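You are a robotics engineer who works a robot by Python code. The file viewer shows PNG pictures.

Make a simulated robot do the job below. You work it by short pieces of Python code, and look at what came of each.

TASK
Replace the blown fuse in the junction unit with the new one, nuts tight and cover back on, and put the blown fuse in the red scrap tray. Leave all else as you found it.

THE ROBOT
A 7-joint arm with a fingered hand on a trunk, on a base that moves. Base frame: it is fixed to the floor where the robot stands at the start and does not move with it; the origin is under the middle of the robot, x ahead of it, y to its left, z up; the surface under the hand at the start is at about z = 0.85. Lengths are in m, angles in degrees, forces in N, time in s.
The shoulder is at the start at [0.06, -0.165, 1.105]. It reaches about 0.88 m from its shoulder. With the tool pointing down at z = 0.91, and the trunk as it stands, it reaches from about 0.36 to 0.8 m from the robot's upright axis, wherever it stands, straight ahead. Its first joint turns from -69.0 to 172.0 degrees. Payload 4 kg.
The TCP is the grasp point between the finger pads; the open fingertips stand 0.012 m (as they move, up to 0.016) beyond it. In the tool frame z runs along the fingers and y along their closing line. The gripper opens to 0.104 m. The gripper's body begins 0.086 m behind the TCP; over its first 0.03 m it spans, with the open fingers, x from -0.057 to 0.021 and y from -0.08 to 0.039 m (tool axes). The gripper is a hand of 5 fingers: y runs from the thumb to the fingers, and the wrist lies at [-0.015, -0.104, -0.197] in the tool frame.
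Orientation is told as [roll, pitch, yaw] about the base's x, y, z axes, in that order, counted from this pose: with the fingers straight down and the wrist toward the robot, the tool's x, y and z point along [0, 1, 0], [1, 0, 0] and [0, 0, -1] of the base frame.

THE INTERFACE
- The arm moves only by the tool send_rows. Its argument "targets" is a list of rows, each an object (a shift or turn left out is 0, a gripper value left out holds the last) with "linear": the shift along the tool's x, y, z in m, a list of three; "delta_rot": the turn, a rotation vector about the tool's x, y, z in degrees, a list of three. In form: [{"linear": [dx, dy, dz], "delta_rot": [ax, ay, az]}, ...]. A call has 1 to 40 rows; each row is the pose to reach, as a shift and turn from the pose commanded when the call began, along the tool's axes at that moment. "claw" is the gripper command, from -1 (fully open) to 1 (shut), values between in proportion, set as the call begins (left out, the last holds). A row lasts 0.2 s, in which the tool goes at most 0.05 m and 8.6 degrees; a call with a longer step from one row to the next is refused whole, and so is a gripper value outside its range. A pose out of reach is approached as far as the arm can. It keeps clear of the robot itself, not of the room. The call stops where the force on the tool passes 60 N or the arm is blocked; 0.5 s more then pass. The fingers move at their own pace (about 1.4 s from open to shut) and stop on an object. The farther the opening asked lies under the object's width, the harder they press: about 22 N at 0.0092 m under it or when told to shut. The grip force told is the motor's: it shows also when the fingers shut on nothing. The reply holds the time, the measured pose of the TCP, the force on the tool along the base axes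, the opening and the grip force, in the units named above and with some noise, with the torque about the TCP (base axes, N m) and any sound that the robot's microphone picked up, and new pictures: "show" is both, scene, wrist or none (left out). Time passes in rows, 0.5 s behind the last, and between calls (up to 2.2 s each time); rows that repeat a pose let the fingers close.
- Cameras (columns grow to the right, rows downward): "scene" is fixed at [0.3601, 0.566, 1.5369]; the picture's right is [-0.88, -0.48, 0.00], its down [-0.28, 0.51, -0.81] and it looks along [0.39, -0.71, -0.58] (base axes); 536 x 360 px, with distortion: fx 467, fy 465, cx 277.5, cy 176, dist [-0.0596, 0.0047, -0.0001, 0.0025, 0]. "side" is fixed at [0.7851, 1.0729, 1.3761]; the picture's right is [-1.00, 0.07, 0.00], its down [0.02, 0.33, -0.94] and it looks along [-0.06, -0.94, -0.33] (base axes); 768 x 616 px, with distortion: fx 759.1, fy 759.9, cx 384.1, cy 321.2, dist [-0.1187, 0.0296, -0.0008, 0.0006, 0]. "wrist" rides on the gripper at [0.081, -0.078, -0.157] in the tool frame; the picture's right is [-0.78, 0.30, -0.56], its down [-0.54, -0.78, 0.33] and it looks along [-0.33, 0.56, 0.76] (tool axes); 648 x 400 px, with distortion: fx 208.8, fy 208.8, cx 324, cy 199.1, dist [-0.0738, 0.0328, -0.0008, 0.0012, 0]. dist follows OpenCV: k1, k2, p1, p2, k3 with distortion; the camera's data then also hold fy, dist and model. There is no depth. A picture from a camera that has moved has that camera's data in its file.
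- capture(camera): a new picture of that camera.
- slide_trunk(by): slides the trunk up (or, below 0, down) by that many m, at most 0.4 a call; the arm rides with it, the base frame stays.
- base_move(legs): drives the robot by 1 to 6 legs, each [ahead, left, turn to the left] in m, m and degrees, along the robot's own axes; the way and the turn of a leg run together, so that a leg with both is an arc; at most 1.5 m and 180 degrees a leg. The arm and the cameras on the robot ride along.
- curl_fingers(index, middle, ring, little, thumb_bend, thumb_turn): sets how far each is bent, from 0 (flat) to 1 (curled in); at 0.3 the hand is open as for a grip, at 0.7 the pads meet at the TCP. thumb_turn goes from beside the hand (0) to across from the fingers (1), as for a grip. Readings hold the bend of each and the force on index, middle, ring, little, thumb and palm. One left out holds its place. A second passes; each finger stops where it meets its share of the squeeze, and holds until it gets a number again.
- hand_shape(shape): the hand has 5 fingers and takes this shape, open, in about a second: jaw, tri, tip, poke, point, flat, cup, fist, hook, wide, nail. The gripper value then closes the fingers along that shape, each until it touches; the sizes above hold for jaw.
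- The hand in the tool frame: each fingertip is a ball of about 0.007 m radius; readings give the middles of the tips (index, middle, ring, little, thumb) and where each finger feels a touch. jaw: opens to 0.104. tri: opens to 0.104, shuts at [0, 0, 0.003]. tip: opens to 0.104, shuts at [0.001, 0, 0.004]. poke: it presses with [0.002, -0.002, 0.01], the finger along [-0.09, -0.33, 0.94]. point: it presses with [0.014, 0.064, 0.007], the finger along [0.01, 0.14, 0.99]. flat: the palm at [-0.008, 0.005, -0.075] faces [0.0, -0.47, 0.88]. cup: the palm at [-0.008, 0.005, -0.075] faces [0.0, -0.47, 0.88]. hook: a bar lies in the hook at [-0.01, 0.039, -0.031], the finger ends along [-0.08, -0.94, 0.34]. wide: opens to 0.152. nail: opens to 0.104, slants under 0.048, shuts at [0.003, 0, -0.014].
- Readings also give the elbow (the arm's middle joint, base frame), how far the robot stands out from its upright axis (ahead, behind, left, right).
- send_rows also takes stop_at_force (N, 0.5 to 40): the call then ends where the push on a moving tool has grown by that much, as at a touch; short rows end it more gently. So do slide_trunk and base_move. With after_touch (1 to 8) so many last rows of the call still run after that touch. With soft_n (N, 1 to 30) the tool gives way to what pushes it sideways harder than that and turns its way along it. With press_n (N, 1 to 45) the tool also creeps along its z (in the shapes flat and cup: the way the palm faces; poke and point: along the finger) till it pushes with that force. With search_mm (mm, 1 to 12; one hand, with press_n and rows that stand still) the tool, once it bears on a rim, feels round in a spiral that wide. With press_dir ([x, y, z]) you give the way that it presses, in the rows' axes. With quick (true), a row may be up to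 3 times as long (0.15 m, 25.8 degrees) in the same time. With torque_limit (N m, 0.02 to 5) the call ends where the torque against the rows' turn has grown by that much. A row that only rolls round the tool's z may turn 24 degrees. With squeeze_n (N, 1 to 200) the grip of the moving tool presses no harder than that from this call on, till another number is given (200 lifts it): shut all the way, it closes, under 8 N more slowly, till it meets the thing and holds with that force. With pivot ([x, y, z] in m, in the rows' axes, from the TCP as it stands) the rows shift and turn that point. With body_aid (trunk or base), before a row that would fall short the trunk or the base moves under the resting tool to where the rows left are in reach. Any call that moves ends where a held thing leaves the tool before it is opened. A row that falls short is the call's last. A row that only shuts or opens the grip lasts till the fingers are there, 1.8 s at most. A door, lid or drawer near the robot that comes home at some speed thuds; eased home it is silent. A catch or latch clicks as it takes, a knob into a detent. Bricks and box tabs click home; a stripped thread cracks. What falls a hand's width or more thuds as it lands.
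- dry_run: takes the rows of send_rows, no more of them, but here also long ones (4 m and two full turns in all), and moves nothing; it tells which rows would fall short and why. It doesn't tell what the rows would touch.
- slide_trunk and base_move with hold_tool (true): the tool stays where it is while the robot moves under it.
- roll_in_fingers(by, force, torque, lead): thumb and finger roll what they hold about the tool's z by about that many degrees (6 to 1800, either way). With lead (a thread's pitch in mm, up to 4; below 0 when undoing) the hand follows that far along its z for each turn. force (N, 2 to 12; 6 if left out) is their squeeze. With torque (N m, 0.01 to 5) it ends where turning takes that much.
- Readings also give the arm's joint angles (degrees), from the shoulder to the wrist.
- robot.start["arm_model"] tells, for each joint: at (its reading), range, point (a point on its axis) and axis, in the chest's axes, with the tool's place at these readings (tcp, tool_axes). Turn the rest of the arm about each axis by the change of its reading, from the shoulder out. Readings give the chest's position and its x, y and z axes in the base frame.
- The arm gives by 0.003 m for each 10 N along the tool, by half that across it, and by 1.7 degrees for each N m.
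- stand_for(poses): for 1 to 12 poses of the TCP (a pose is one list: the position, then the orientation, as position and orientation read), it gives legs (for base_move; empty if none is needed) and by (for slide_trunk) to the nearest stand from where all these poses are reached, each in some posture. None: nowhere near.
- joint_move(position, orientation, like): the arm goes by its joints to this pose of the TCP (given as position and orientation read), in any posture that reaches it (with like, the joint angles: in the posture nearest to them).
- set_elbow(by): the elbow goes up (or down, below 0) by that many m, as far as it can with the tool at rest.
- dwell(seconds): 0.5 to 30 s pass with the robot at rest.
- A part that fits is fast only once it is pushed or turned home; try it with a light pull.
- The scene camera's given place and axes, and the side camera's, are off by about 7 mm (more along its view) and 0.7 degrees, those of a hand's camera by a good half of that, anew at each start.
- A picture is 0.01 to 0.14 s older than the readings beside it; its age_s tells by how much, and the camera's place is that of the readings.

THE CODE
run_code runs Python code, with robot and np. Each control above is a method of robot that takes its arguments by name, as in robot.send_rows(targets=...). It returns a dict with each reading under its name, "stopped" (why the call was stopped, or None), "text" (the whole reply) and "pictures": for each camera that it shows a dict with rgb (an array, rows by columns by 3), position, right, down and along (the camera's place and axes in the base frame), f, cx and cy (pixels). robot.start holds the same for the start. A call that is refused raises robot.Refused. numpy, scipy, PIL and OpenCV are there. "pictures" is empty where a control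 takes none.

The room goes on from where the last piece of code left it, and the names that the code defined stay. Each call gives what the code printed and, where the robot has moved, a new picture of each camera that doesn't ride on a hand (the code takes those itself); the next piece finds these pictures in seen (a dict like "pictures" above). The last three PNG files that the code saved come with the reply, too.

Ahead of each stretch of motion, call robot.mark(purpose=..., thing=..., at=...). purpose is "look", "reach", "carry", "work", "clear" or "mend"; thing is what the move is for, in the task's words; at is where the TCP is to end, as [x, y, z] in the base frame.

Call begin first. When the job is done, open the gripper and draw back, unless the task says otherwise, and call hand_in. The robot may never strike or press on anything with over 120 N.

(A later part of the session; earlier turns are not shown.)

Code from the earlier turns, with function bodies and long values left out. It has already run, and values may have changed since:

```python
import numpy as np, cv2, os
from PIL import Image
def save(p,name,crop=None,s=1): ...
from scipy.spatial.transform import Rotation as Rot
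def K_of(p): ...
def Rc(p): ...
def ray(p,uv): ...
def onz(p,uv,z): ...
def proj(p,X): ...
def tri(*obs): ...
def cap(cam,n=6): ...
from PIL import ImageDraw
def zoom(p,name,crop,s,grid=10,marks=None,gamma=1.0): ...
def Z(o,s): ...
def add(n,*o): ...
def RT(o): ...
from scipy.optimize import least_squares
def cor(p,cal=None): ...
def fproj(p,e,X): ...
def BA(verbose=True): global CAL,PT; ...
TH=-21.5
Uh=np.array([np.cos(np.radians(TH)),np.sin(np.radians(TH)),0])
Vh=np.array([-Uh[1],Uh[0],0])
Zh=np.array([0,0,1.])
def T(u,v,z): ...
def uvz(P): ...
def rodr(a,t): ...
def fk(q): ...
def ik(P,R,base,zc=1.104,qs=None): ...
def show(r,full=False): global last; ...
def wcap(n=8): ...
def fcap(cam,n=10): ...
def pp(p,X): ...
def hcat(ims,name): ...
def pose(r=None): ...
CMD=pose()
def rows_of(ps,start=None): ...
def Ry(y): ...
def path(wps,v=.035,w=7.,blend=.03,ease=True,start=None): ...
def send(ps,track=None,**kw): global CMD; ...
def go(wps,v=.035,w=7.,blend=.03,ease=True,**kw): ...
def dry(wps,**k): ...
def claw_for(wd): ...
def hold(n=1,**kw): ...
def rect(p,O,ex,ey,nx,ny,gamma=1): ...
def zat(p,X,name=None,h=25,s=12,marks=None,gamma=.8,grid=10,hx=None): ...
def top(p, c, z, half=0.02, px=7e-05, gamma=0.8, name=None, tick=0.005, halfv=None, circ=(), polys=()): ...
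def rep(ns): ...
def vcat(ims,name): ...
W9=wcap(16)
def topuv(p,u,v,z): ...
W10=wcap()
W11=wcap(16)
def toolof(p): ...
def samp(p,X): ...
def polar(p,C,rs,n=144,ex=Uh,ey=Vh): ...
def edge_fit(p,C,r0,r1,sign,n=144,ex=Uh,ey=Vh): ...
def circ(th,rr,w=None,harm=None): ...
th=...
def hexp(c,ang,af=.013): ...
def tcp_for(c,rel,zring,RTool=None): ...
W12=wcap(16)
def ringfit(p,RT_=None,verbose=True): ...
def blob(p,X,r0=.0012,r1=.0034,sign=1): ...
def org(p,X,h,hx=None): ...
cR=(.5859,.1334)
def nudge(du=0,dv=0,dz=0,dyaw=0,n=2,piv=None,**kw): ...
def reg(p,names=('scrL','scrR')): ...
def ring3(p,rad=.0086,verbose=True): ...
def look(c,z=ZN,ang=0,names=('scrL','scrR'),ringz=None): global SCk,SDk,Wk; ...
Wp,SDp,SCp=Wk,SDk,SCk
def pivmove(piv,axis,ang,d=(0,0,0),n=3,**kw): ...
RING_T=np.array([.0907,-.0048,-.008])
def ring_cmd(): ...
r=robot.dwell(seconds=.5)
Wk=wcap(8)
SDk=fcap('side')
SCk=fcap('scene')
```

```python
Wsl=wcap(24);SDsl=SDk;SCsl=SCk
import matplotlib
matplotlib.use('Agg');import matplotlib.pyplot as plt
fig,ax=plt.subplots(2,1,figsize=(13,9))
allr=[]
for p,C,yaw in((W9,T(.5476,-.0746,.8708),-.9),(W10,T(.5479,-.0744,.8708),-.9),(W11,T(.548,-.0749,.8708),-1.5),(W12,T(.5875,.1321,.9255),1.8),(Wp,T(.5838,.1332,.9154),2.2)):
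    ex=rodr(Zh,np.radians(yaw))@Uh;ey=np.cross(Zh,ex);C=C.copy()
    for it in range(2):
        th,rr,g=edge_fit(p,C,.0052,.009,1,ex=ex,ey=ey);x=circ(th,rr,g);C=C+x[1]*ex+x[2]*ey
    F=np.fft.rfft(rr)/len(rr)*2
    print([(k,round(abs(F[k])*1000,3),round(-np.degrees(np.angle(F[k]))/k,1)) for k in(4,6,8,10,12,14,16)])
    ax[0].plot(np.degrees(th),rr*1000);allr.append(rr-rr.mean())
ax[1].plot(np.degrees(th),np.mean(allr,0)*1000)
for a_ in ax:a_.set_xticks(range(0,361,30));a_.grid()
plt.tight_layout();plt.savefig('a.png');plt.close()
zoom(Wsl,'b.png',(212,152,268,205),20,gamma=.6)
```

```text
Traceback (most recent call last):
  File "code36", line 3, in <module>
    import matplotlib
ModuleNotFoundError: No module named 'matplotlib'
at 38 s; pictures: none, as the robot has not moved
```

```python
allr=[]
for p,C,yaw in((W9,T(.5476,-.0746,.8708),-.9),(W10,T(.5479,-.0744,.8708),-.9),(W11,T(.548,-.0749,.8708),-1.5),(W12,T(.5875,.1321,.9255),1.8),(Wp,T(.5838,.1332,.9154),2.2)):
    ex=rodr(Zh,np.radians(yaw))@Uh;ey=np.cross(Zh,ex);C=C.copy()
    for it in range(2):
        th,rr,g=edge_fit(p,C,.0052,.009,1,ex=ex,ey=ey);x=circ(th,rr,g);C=C+x[1]*ex+x[2]*ey
    F=np.fft.rfft(rr)/len(rr)*2
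    print([(k,round(float(abs(F[k]))*1000,3),round(float(-np.degrees(np.angle(F[k])))/k,1)) for k in(4,6,8,10,12,14,16)])
    allr.append(rr-rr.mean())
im=Image.new('RGB',(1100,500),'white');d=ImageDraw.Draw(im)
for k in range(0,361,30):d.line([(k*3,0),(k*3,500)],fill='gray')
for rr,col in zip(allr,['red','green','blue','orange','purple']):d.line([(np.degrees(t)*3,130-v*250000) for t,v in zip(th,rr)],fill=col)
d.line([(np.degrees(t)*3,370-v*400000) for t,v in zip(th,np.mean(allr,0))],fill='black');im.save('a.png')
zoom(Wsl,'b.png',(212,152,268,205),18,gamma=.6)
```

```text
[(4, 0.007, 40.7), (6, 0.009, -6.4), (8, 0.019, -12.6), (10, 0.031, 1.0), (12, 0.096, 2.1), (14, 0.024, 9.0), (16, 0.016, -8.0)]
[(4, 0.017, -33.0), (6, 0.008, -6.3), (8, 0.018, -2.3), (10, 0.017, 0.3), (12, 0.037, 1.8), (14, 0.006, 7.7), (16, 0.023, -7.2)]
[(4, 0.035, 23.5), (6, 0.029, 23.8), (8, 0.02, -7.9), (10, 0.027, 4.5), (12, 0.077, 1.5), (14, 0.046, -11.6), (16, 0.004, 6.0)]
[(4, 0.043, 20.3), (6, 0.029, 28.5), (8, 0.037, -6.0), (10, 0.014, -6.0), (12, 0.087, 2.4), (14, 0.035, -10.2), (16, 0.064, -1.0)]
[(4, 0.146, -15.7), (6, 0.136, 25.2), (8, 0.115, 7.1), (10, 0.103, -7.7), (12, 0.059, 5.4), (14, 0.054, -0.5), (16, 0.054, -7.6)]
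at 38 s; pictures: a.png, b.png
```

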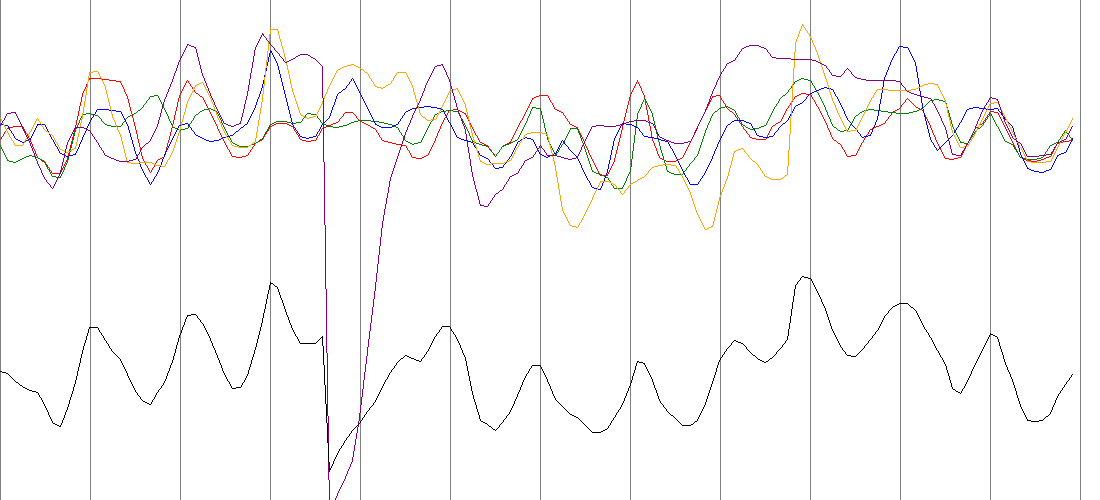

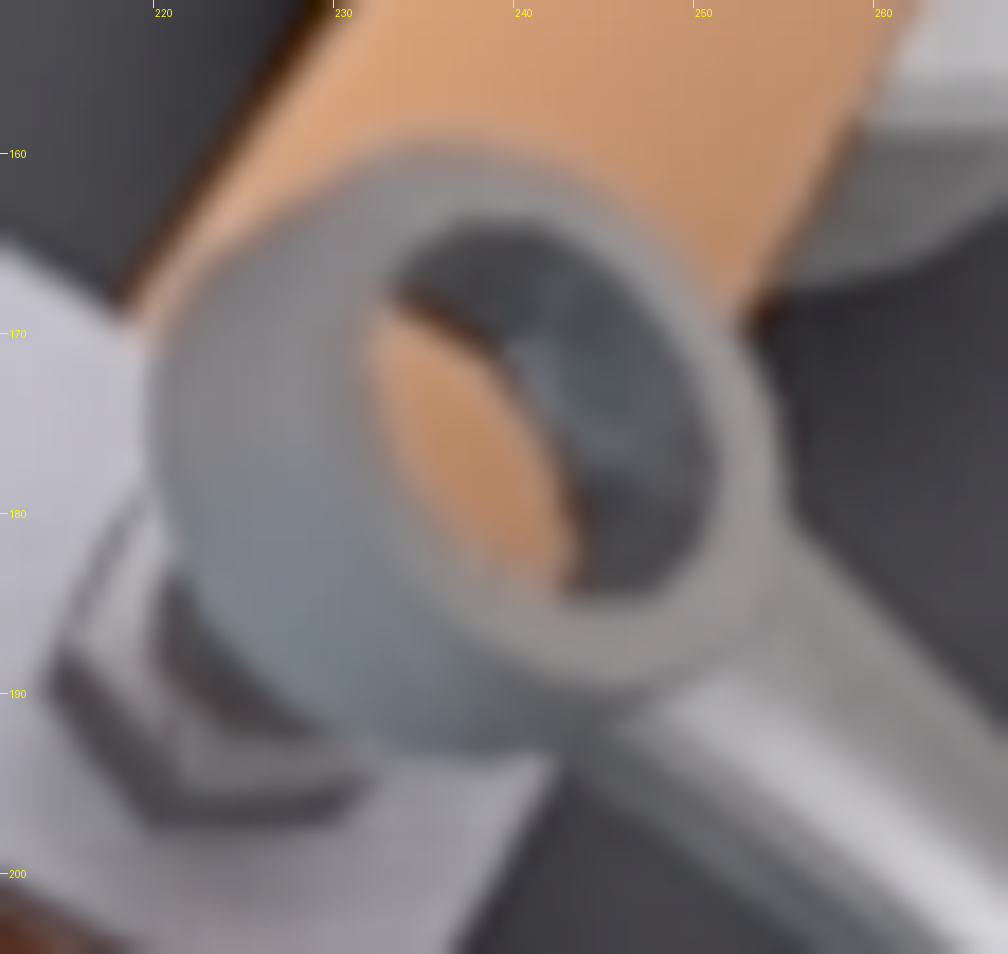

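```python
Wq=reg(Wsl,('scrR',));Pt,Rt=toolof(Wq)
o1=org(SDsl,T(.59,.06,.915),44,40);o2=org(SCsl,T(.59,.06,.915),44,48)
uvw=Z((212,152),18)(552,405)
X,e=tri((cor(SDsl),Z(o1,8)(268,402)),(cor(SCsl),Z(o2,8)(846-640,428)),(cor(Wq),uvw));print('ring',uvz(X),e,Rt.T@(X-Pt))
ringT=Rt.T@(X-Pt)
# fit ring pose from its inner and outer top ellipses
inner=[(388,292),(440,232),(520,216),(610,262),(690,370),(722,470),(700,560),(640,603),(565,600),(480,565),(400,465),(366,365)]
uvs=np.array([Z((212,152),18)(*q) for q in inner])
def res(v):
    C=v[:3];n=Rot.from_rotvec([v[3],v[4],0]).apply([0,0,1.]);out=[]
    for uv in uvs:
        o,d=ray(cor(Wq),uv);Q=o+d*((C-o)@n)/(d@n);out.append((np.linalg.norm(Q-C)-.0072)/.0002)
    return np.r_[out,(C-X)/.001]
s=least_squares(res,np.r_[X,(-Uh*-.2)[:2]]);n=Rot.from_rotvec([s.x[3],s.x[4],0]).apply([0,0,1.]);print(uvz(s.x[:3]),uvz(n),Rt.T@n,s.fun.round(1))
ringT=Rt.T@(s.x[:3]-Pt);nT=Rt.T@n
midT=ringT-nT*.0045;gripT=np.array([0,-.0022,.005]);ax=(midT-gripT)/np.linalg.norm(midT-gripT);print(ringT,ax,np.degrees(np.arcsin(ax[2])),np.degrees(np.arcsin(ax@nT)))
jaw=Pt+Rt@(midT-ax*.163)
hcat([zat(SDsl,T(.59,.06,.915),h=44,hx=40,s=8,marks=[jaw,Pt+Rt@gripT,X]),zat(SCsl,T(.59,.06,.915),h=44,hx=48,s=8,marks=[jaw,Pt+Rt@gripT,X])],'a.png')
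```

```text
scrR [ 0.23 -1.08] 2.03
ring [0.58736632 0.13084708 0.93107586] [0.5, 0.5, 0.2] [ 0.08570478 -0.00276919 -0.03027162]
[0.58700638 0.13090931 0.93154937] [ 0.15971539 -0.24126701  0.9572258 ] [-0.32966306  0.17595475 -0.92755711] [-0.7  0.   1.3  0.2 -1.4  0.5  1.   0.6 -0.6  0.3 -0.2  1.1 -0.3  0.2
  0.5]
[ 0.08569211 -0.00313245 -0.03074652] [ 0.94007245 -0.01859366 -0.34046742] -19.905354641584644 0.15035465441529838
at 38 s; pictures: a.png
```

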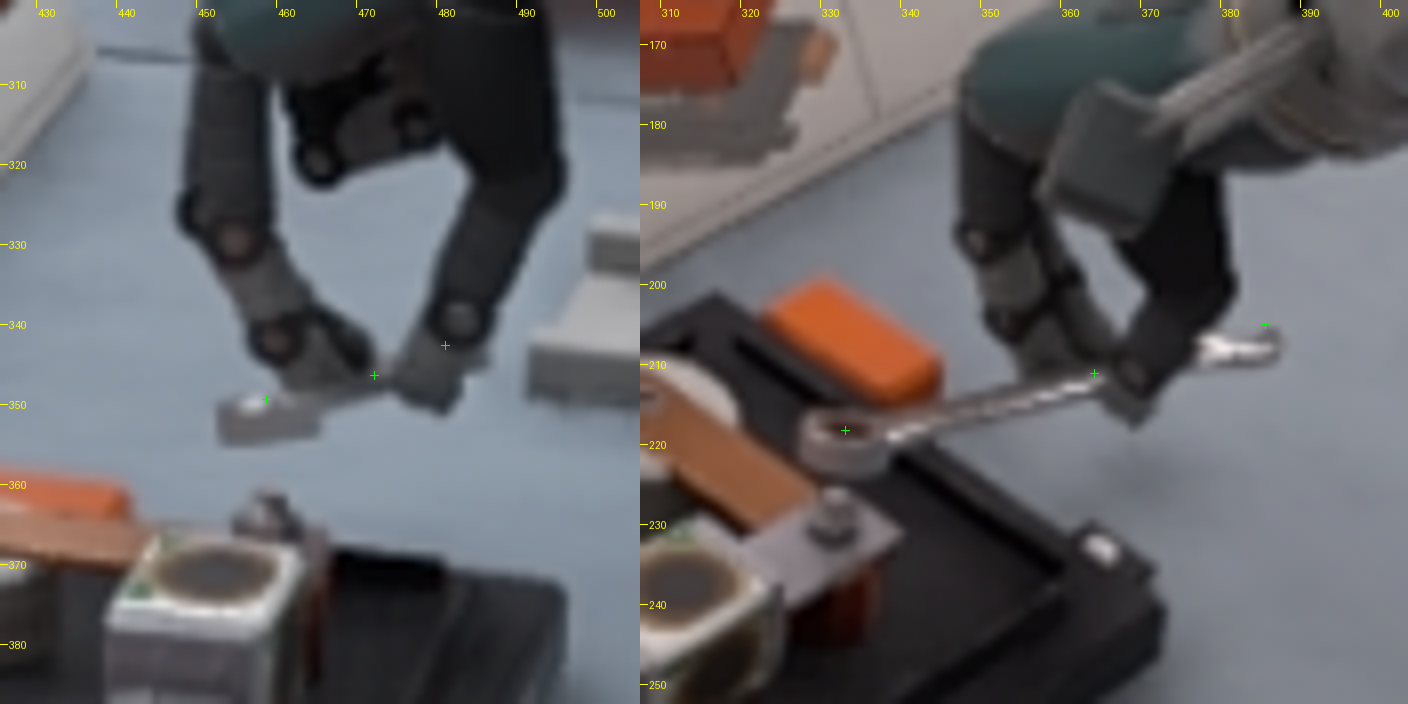

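```python
gripT=np.array([0,-.003,.0072]);ax=(midT-gripT)/np.linalg.norm(midT-gripT);nT=nT-(nT@ax)*ax;nT/=np.linalg.norm(nT)
Fw_t=np.c_[ax,np.cross(nT,ax),nT]
xw=rodr(Zh,np.radians(-1))@Vh;Fw=np.c_[xw,np.cross(Zh,xw),Zh]
Rb=Fw@Fw_t.T;Pb=T(.5474,-.0746,.8663)-Rb@midT
print(uvz(Pb),Rot.from_matrix(Rb@Ry(0).T).as_euler('xyz',degrees=True))
wps=[(CMD[0]+[0,0,.025],CMD[1]),(Pb+[0,0,.045],Rb),(Pb+[0,0,.012],Rb)]
dry(wps)
robot.mark(purpose='mend',thing='wrench back on its rest for a new grip',at=Pb.round(4).tolist())
r=go(wps,v=.025,w=5,blend=.015)
print(r['fingertips'])
Wk=wcap(8);SDk=fcap('side');SCk=fcap('scene')
Pt,Rt=toolof(Wk);mk=[Pt+Rt@ringT,Pt+Rt@(midT-ax*.163),Pt+Rt@gripT]
hcat([zat(SDk,T(.546,-.15,.875),h=30,hx=30,s=11,marks=mk),zat(SCk,T(.546,-.15,.875),h=30,hx=34,s=11,marks=mk)],'a.png')
zoom(Wk,'w.png',(170,120,400,320),5.5,marks=pp(Wk,mk))
print(uvz(mk[0]),uvz(mk[1]))
```

```text
[ 0.5476076  -0.16553971  0.87344199] [-21.07532728 -10.15259711 -23.07542561]
every row is in reach
fingertips at the last pose, as now bent (base frame): [[0.461, -0.355, 0.882], [0.454, -0.368, 0.889], [0.435, -0.35, 0.956], [0.428, -0.358, 0.963], [0.438, -0.352, 0.883]]
t 41.1 uvz [ 0.5481 -0.1666  0.9001] ori [-20.9, -10.1, -23.1] F(uvz) [-0.7  0.7  0.8] tq [0.01, 0.01, 0.01] w 0.0 g 15.7 [0.1, 0.0, 0.0, 0.1, 0.0, 0.1] stop stopped in row 12: the held thing left the tool; the commanded pose is now the measured one
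    joints allow a turn about the tool's z of: [90.0, -20.0] | stopped in row 12: the held thing left the tool; the commanded pose is now the measured one
[[0.009, 0.0038, 0.0037], [-0.0087, 0.0032, 0.0038], [-0.0245, -0.0069, -0.0555], [-0.0357, -0.0088, -0.0623], [0.0007, -0.0059, 0.003]]
[ 0.54678278 -0.07543135  0.89564379] [ 0.544136   -0.23850473  0.8904126 ]
at 41 s; pictures: scene, side, a.png, w.png
```

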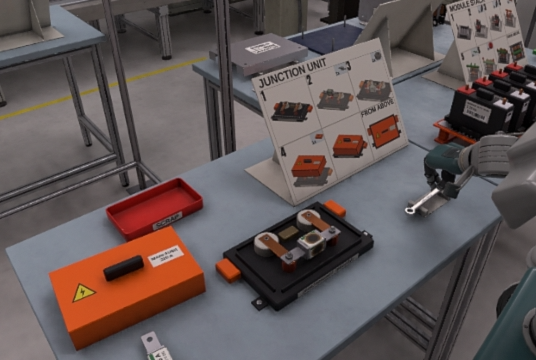

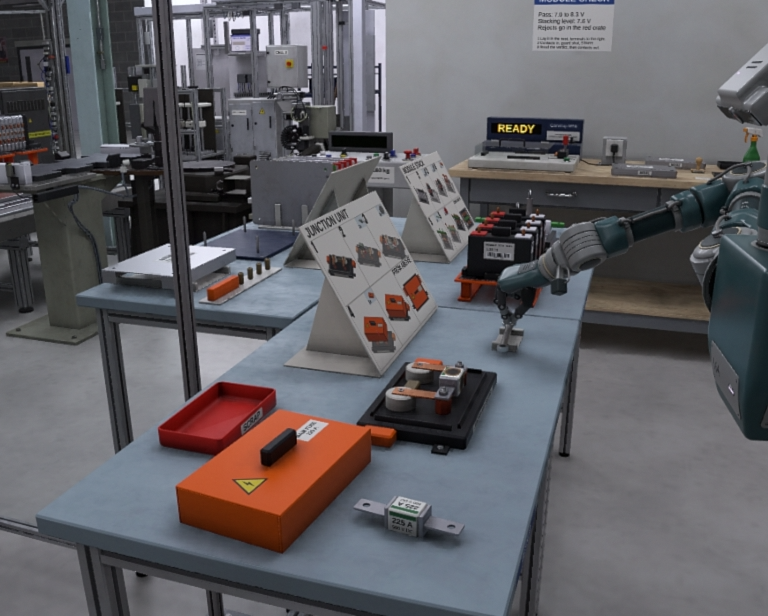

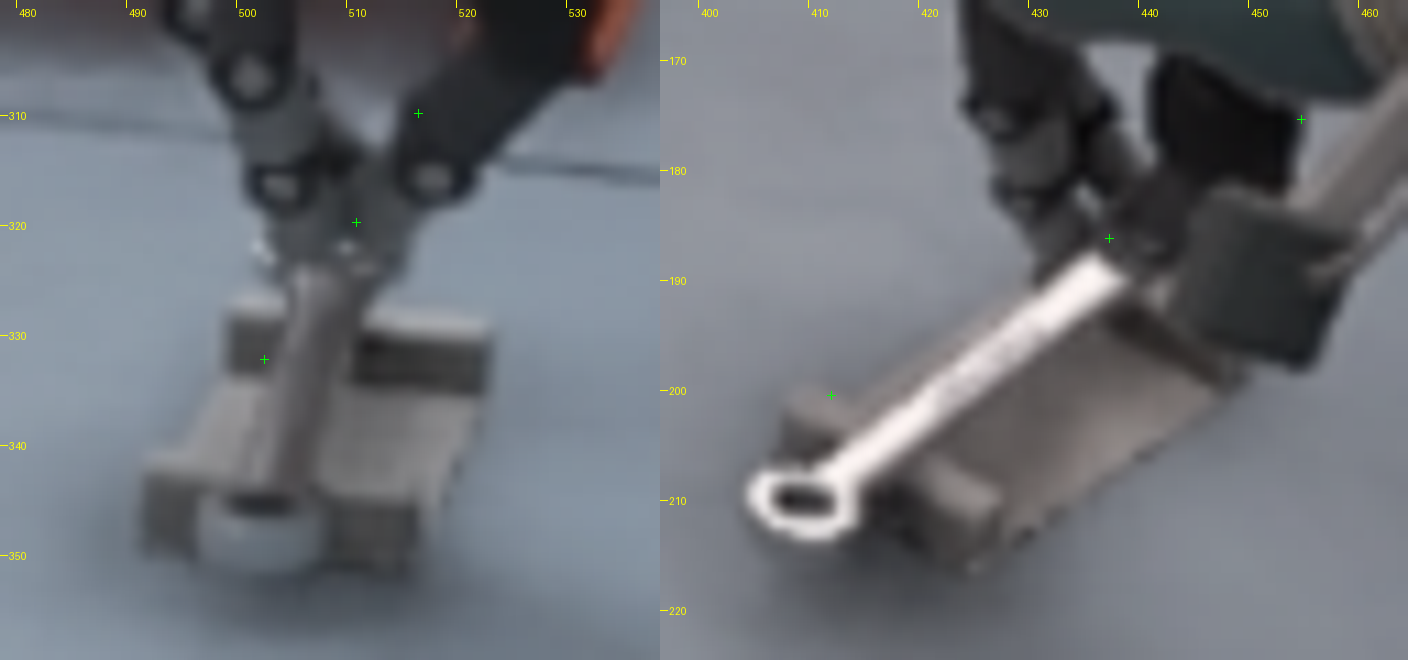

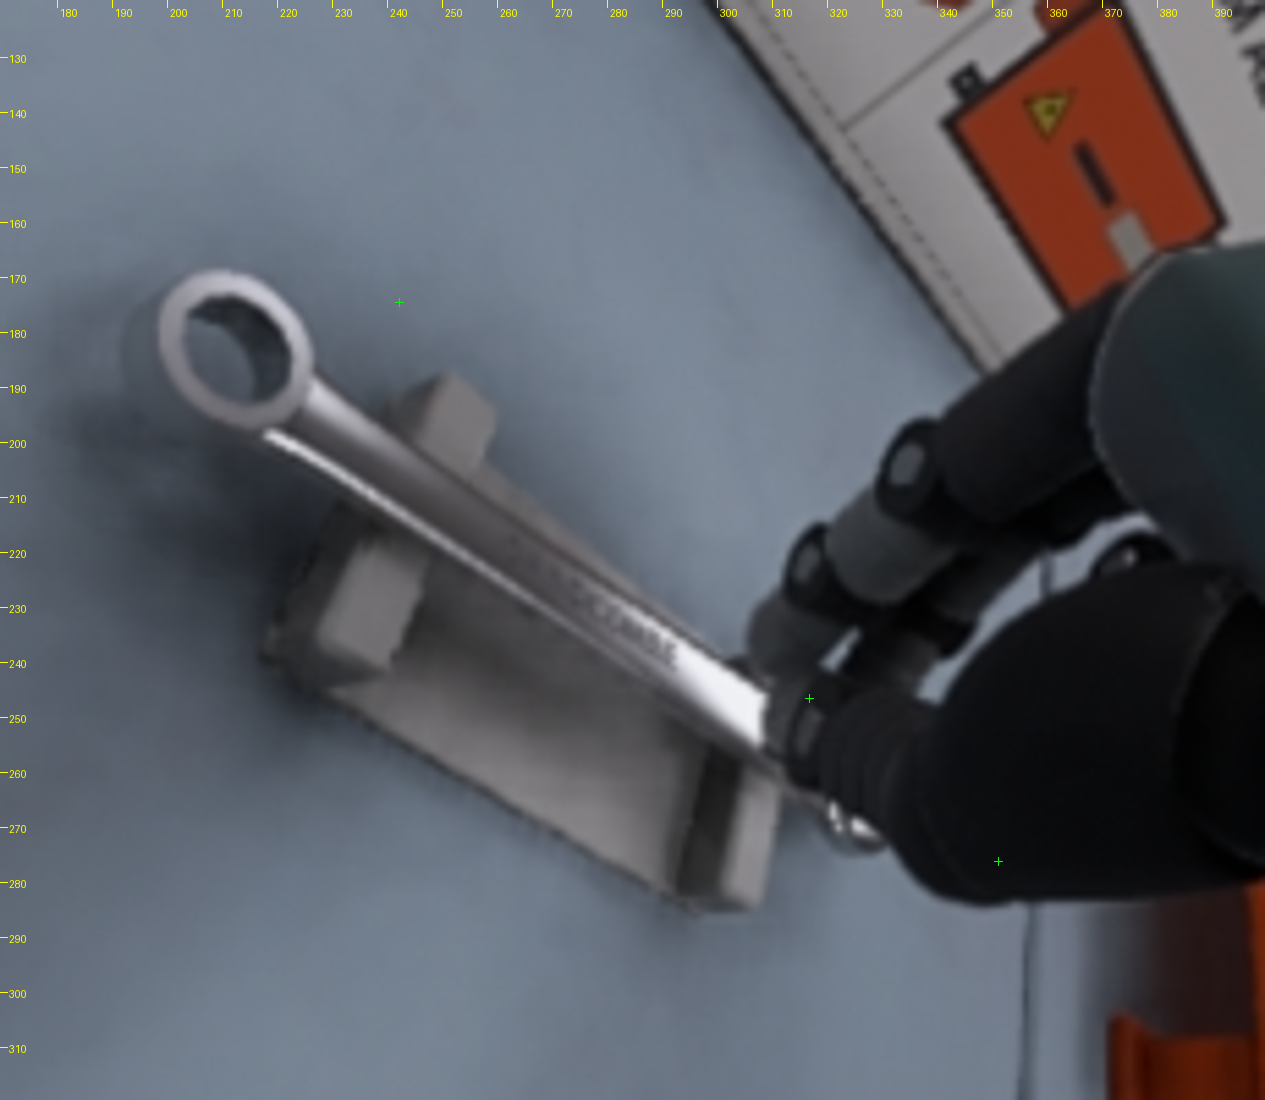

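```python
W13=wcap(12)
vcat([top(p,(.55,-.155),z,half=.03,halfv=.11,px=.00017,tick=.01) for p,z in((W13,.8663),(W13,.8708),(SCk,.8683))],'a.png')
o1=org(SDk,T(.546,-.15,.875),30,30);o2=org(SCk,T(.546,-.15,.875),30,34)
X,e=tri((cor(SDk),Z(o1,11)(262,506)),(cor(SCk),Z(o2,11)(801-660,497)),(cor(W13),Z((170,120),5.5)(236,350)));print(uvz(X),e)
print(uvz(toolof(W13)[0]),uvz(cor(W13)['position']))
```

```text
[ 0.54537257 -0.07073508  0.87093349] [0.7, 1.4, 0.7]
[ 0.54711478 -0.16649846  0.89787301] [ 0.45841229 -0.03431651  0.99901354]
at 41 s; pictures: a.png
```

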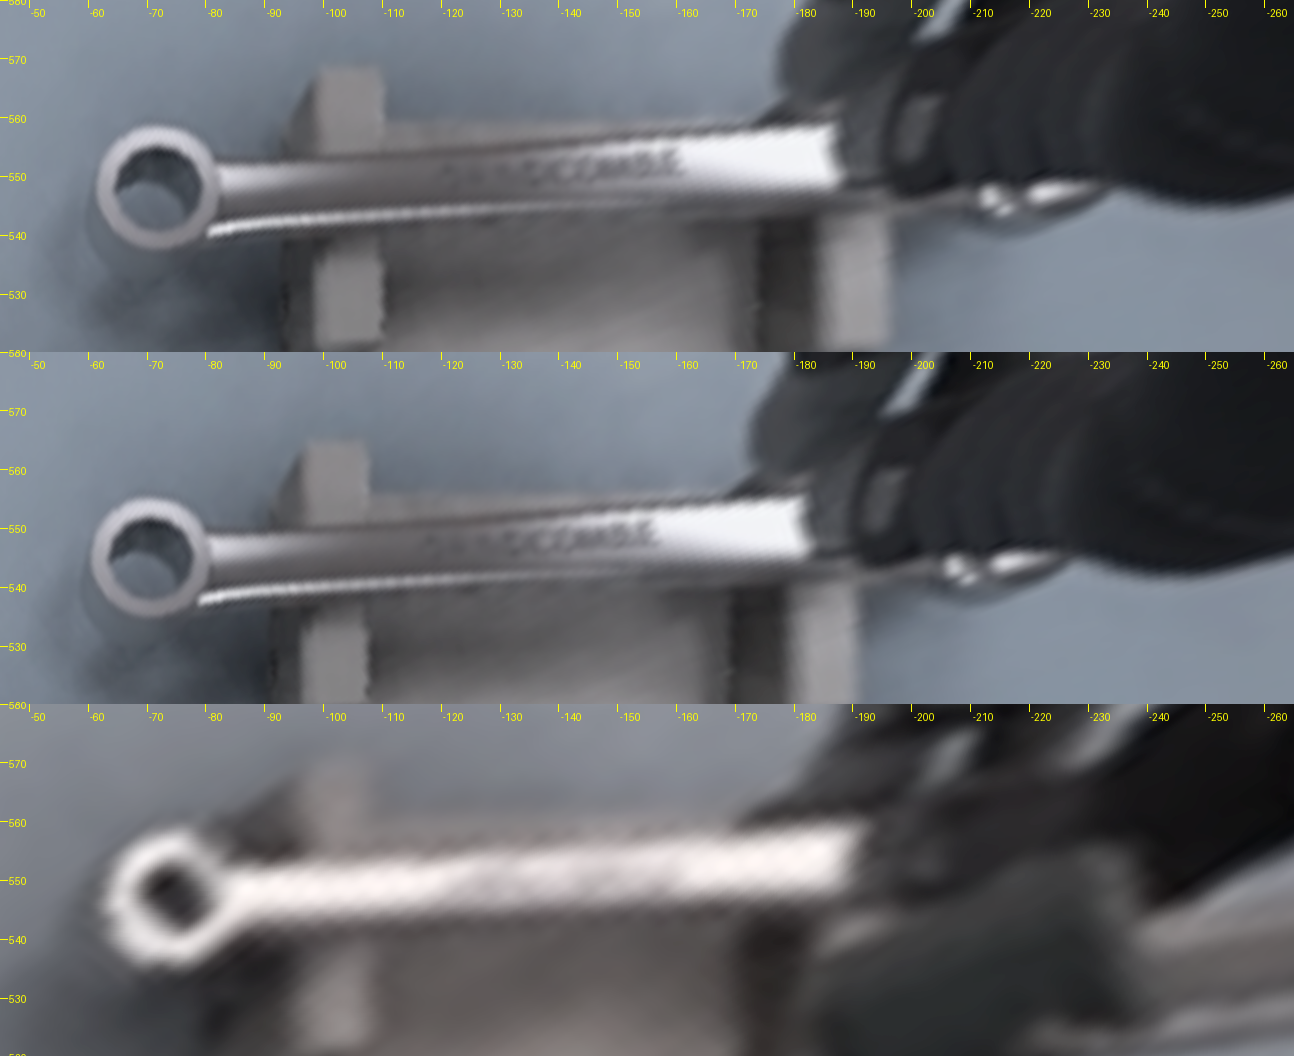

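```python
def Rw(rel,al=-4.5,pitch=0):
    return Ry(TH+rel)@Rot.from_euler('x',al,degrees=True).as_matrix()@Rot.from_euler('y',-pitch,degrees=True).as_matrix()
RG2=Rw(3.0);WG2=T(.5522,-.1665,.8692)
robot.mark(purpose='mend',thing='wrench, new grip',at=WG2.round(4).tolist())
r=go([(WG2+[0,0,.02],RG2),(WG2,RG2)],v=.01,w=6,blend=.004,claw=claw_for(.036))
print(r['fingertips'],(pose()[0]+np.array(r['fingertips'])@pose()[1].T)[[0,1,4],2])
W14=wcap(12);SDk=fcap('side');Pt,Rt=toolof(W14);print(uvz(Pt))
tp=Pt+np.array(r['fingertips'])[[0,1,4]]@Rt.T
RING_T=Rt.T@(T(.5455,-.0707,.8708)-Pt);print(RING_T);ring3(W14)
top(W14,(.55,-.135),.8663,half=.03,halfv=.08,px=.00013,tick=.01,name='a.png')
zat(SDk,T(.546,-.15,.87),'b.png',h=24,hx=30,s=14,marks=tp)
```

```text
t 43.5 uvz [ 0.5524 -0.1676  0.8686] ori [0.0, -4.3, -18.2] F(uvz) [ 0.1  0.5 -1. ] tq [0.0, -0.02, 0.01] w 0.0336 g 0.0 [0.1, 0.1, 0.1, 0.1, 0.0, 0.0] stop None
    joints allow a turn about the tool's z of: [0.0, 0.0]
[[0.0086, 0.0253, 0.0039], [-0.0096, 0.0253, 0.0046], [-0.0245, -0.0069, -0.0555], [-0.0356, -0.0076, -0.0618], [-0.0007, -0.0264, 0.0025]] [0.86660794 0.86590991 0.8641276 ]
[ 0.55276    -0.16795176  0.86803636]
[ 0.09750168 -0.00149704 -0.00307099]
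ring (z held) [ 0.5462 -0.0711  0.8708] by size [ 0.5461 -0.0712  0.871 ] tool [ 0.097  -0.0008 -0.003 ] [ 0.097  -0.0009 -0.0032] 0.00706 0.01017
at 43 s; pictures: scene, side, a.png, b.png
```

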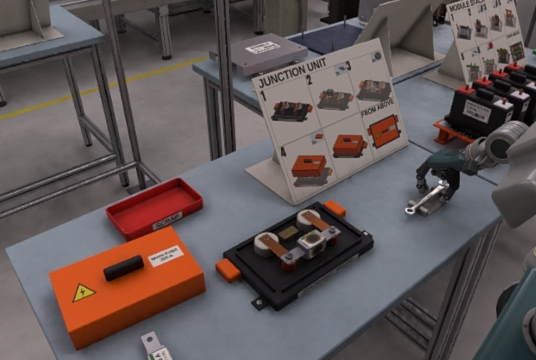

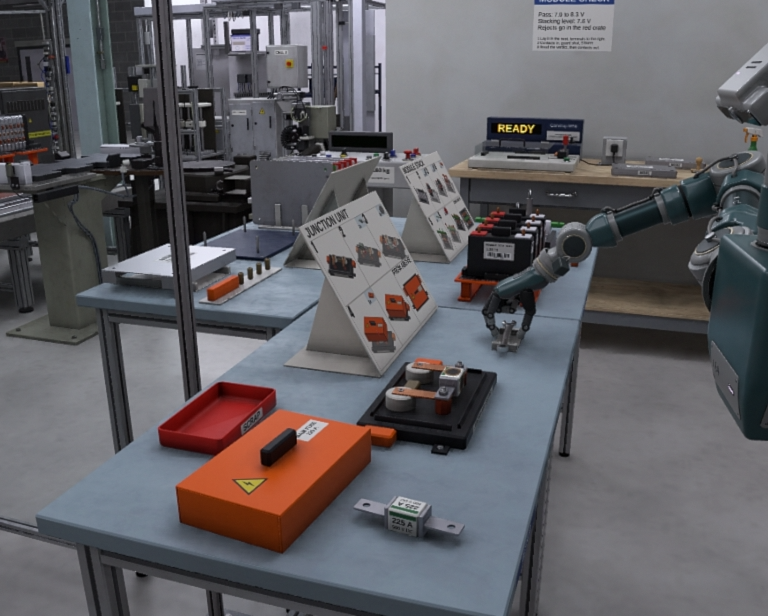

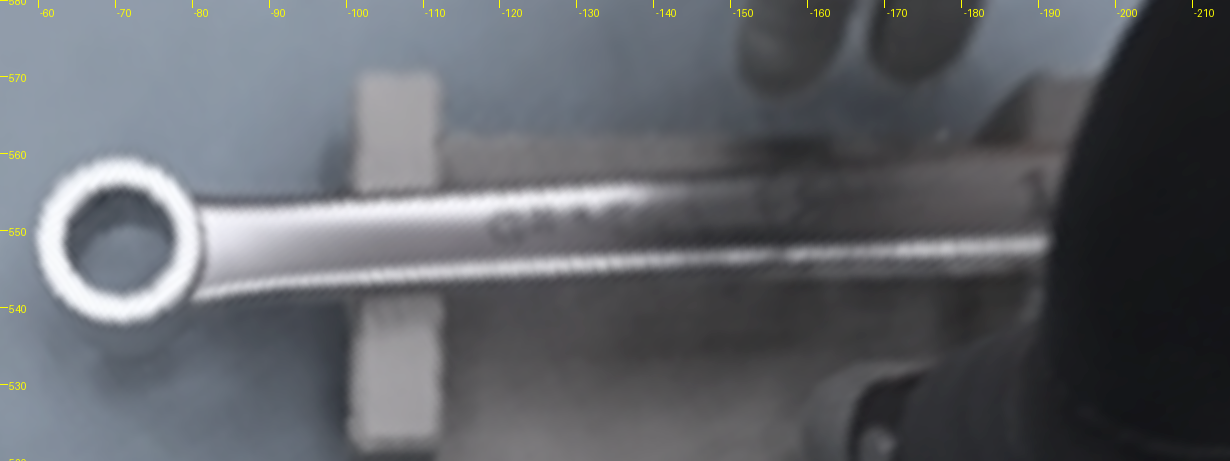

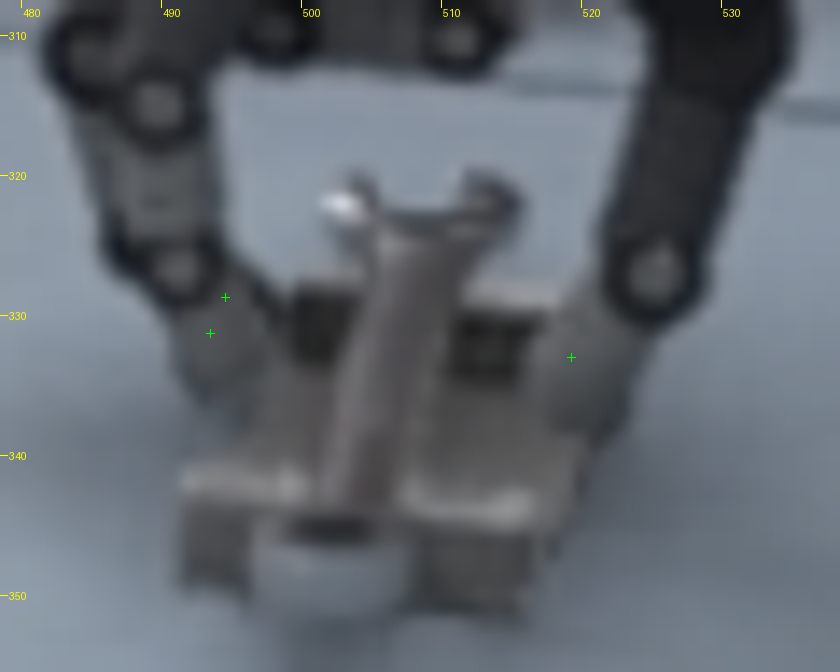

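```python
print(last['joint angles'],last['elbow'])
r=hold(1,claw=1.0);print(r['fingertips'])
W15=wcap(12);Pt,Rt=toolof(W15);print(uvz(Pt));C,C1=ring3(W15)
WR_CMD=(CMD[0].copy(),CMD[1].copy());WR_MEAS=toolof(W15)
top(W15,(.55,-.135),.8663,half=.03,halfv=.08,px=.00013,tick=.01,name='a.png')
```

```text
[50.2, 114.1, -74.3, 108.3, 98.1, -23.9, 0.3] [0.066, -0.2199, 1.1913]
t 45.0 uvz [ 0.5524 -0.1676  0.8682] ori [-0.1, -4.3, -18.2] F(uvz) [ 0.  -0.3  0.6] tq [-0.04, -0.03, -0.01] w 0.0053 g 22.4 [0.0, 0.0, 0.3, 0.0, 0.1, 0.1] stop None
    mean force: [0.01, 0.05, 0.05] | touch: [-, -, [-0.0359, 0.0232, -0.03], -, -] | joints allow a turn about the tool's z of: [0.0, 0.0]
[[0.0089, 0.004, 0.0032], [-0.0094, 0.0052, 0.0012], [-0.0249, -0.0065, -0.0567], [-0.0362, -0.0087, -0.0632], [0.0017, -0.0018, -0.0001]]
[ 0.55275939 -0.16795114  0.86773567]
ring (z held) [ 0.5453 -0.075   0.8705] by size [ 0.5414 -0.0758  0.8774] tool [ 0.0932 -0.0019 -0.0031] [ 0.0926 -0.0053 -0.0103] 0.00658 0.01148
at 45 s; pictures: scene, side, a.png
```

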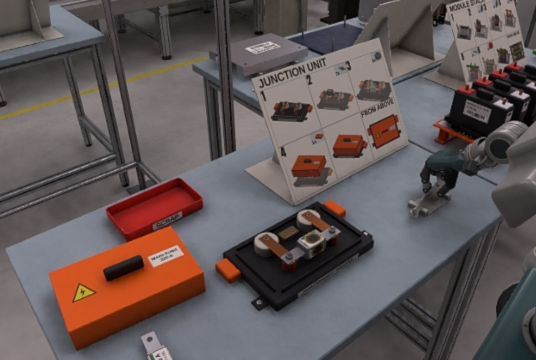

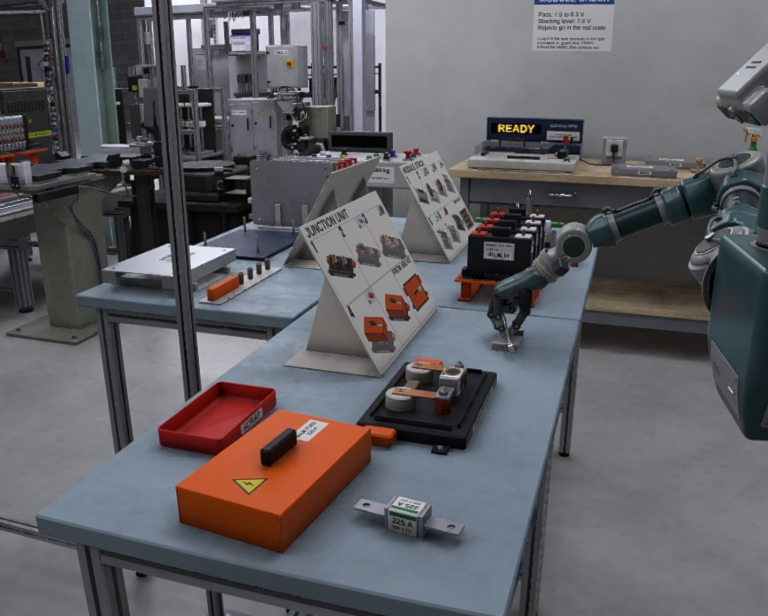

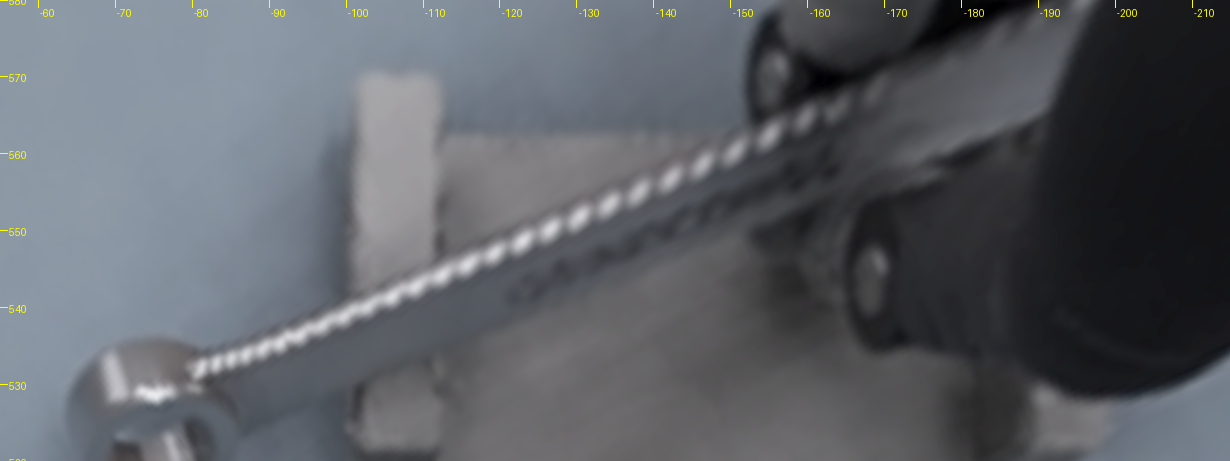

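```python
SDk=fcap('side');SCk=fcap('scene')
hcat([zat(SDk,T(.546,-.15,.885),h=30,hx=30,s=11),zat(SCk,T(.546,-.15,.885),h=30,hx=34,s=11)],'a.png')
zoom(W15,'w.png',(170,140,420,320),5.5,gamma=.7)
print(W15['age_s'],SDk['age_s'],SCk['age_s'])
```

```text
0.017 0.065 0.107
at 45 s; pictures: a.png, w.png
```

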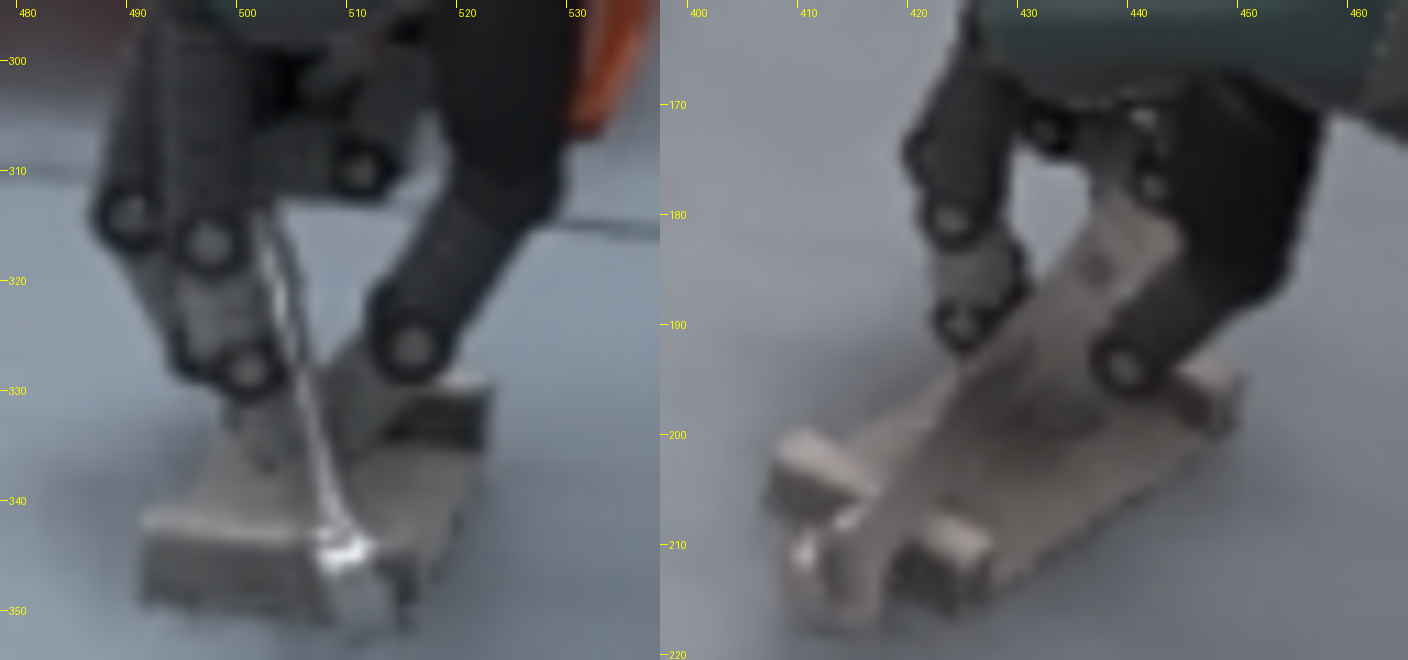

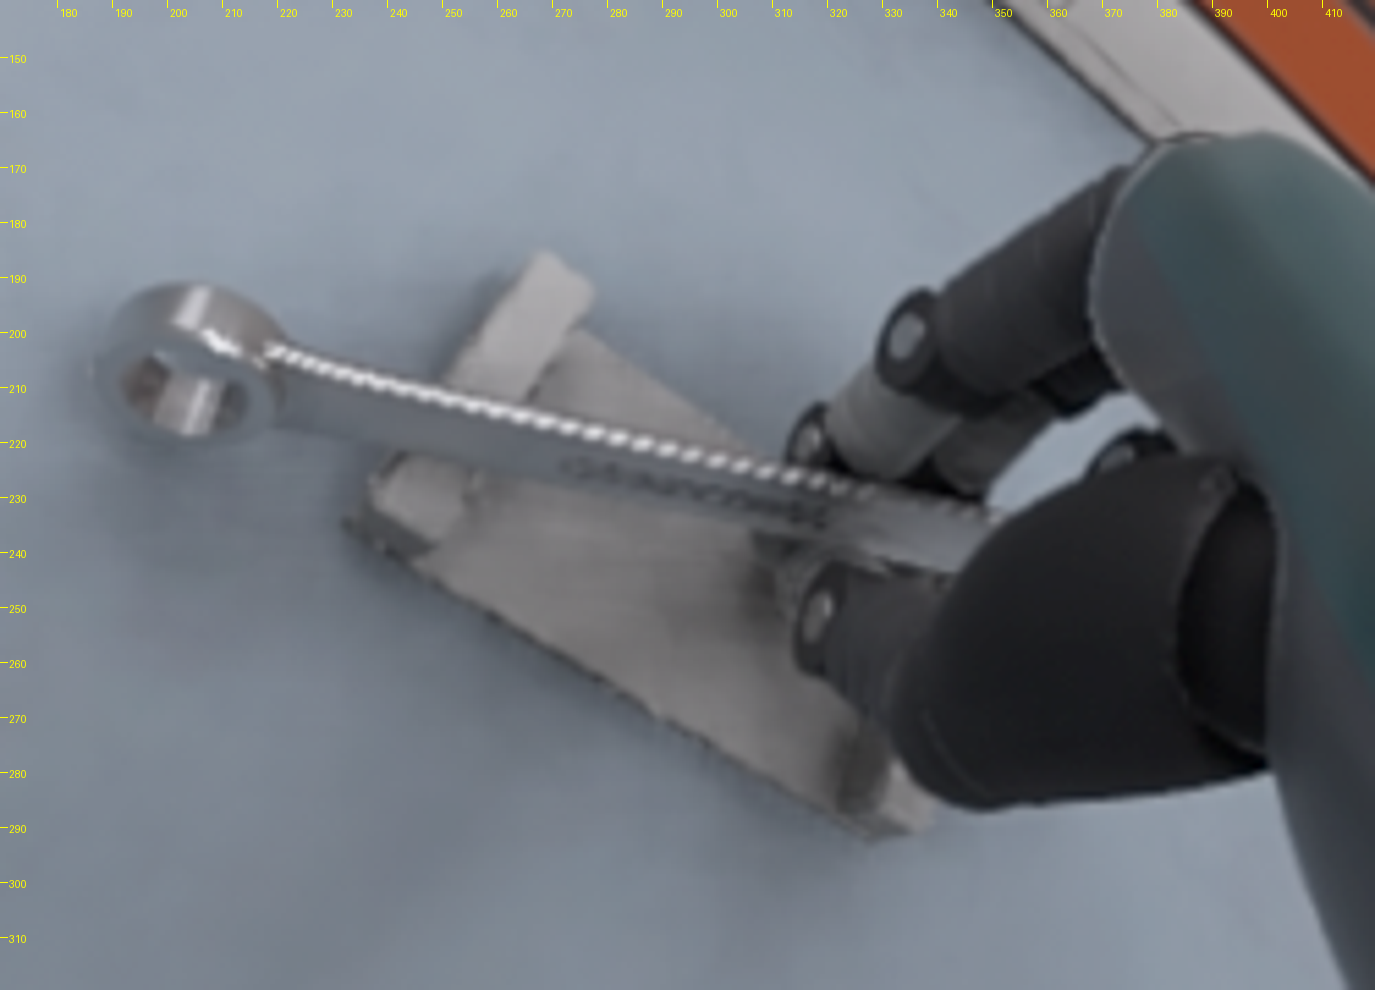

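```python
r=robot.dwell(seconds=.5);show(r);print(r['fingertips'])
def lookrest():
    global Wk,SDk,SCk
    Wk=wcap(10);SDk=fcap('side');SCk=fcap('scene')
    hcat([zat(SDk,T(.546,-.15,.885),h=30,hx=30,s=11),zat(SCk,T(.546,-.15,.885),h=30,hx=34,s=11)],'a.png')
    zoom(Wk,'w.png',(170,140,420,320),5.5,gamma=.7)
lookrest()
```

```text
t 45.5 uvz [ 0.5524 -0.1675  0.8682] ori [-0.1, -4.3, -18.2] F(uvz) [-0.   0.3  0.3] tq [-0.04, -0.03, -0.03] w 0.0023 g 21.9 [0.1, 0.0, 0.3, 0.0, 0.0, 0.1] stop None
    mean force: [0.02, 0.35, -0.02]
[[0.0082, 0.0036, 0.002], [-0.0094, 0.0052, 0.0012], [-0.0252, -0.0071, -0.0616], [-0.0356, -0.008, -0.0668], [0.0011, 0.0009, -0.0013]]
at 46 s; pictures: scene, side, a.png, w.png
```

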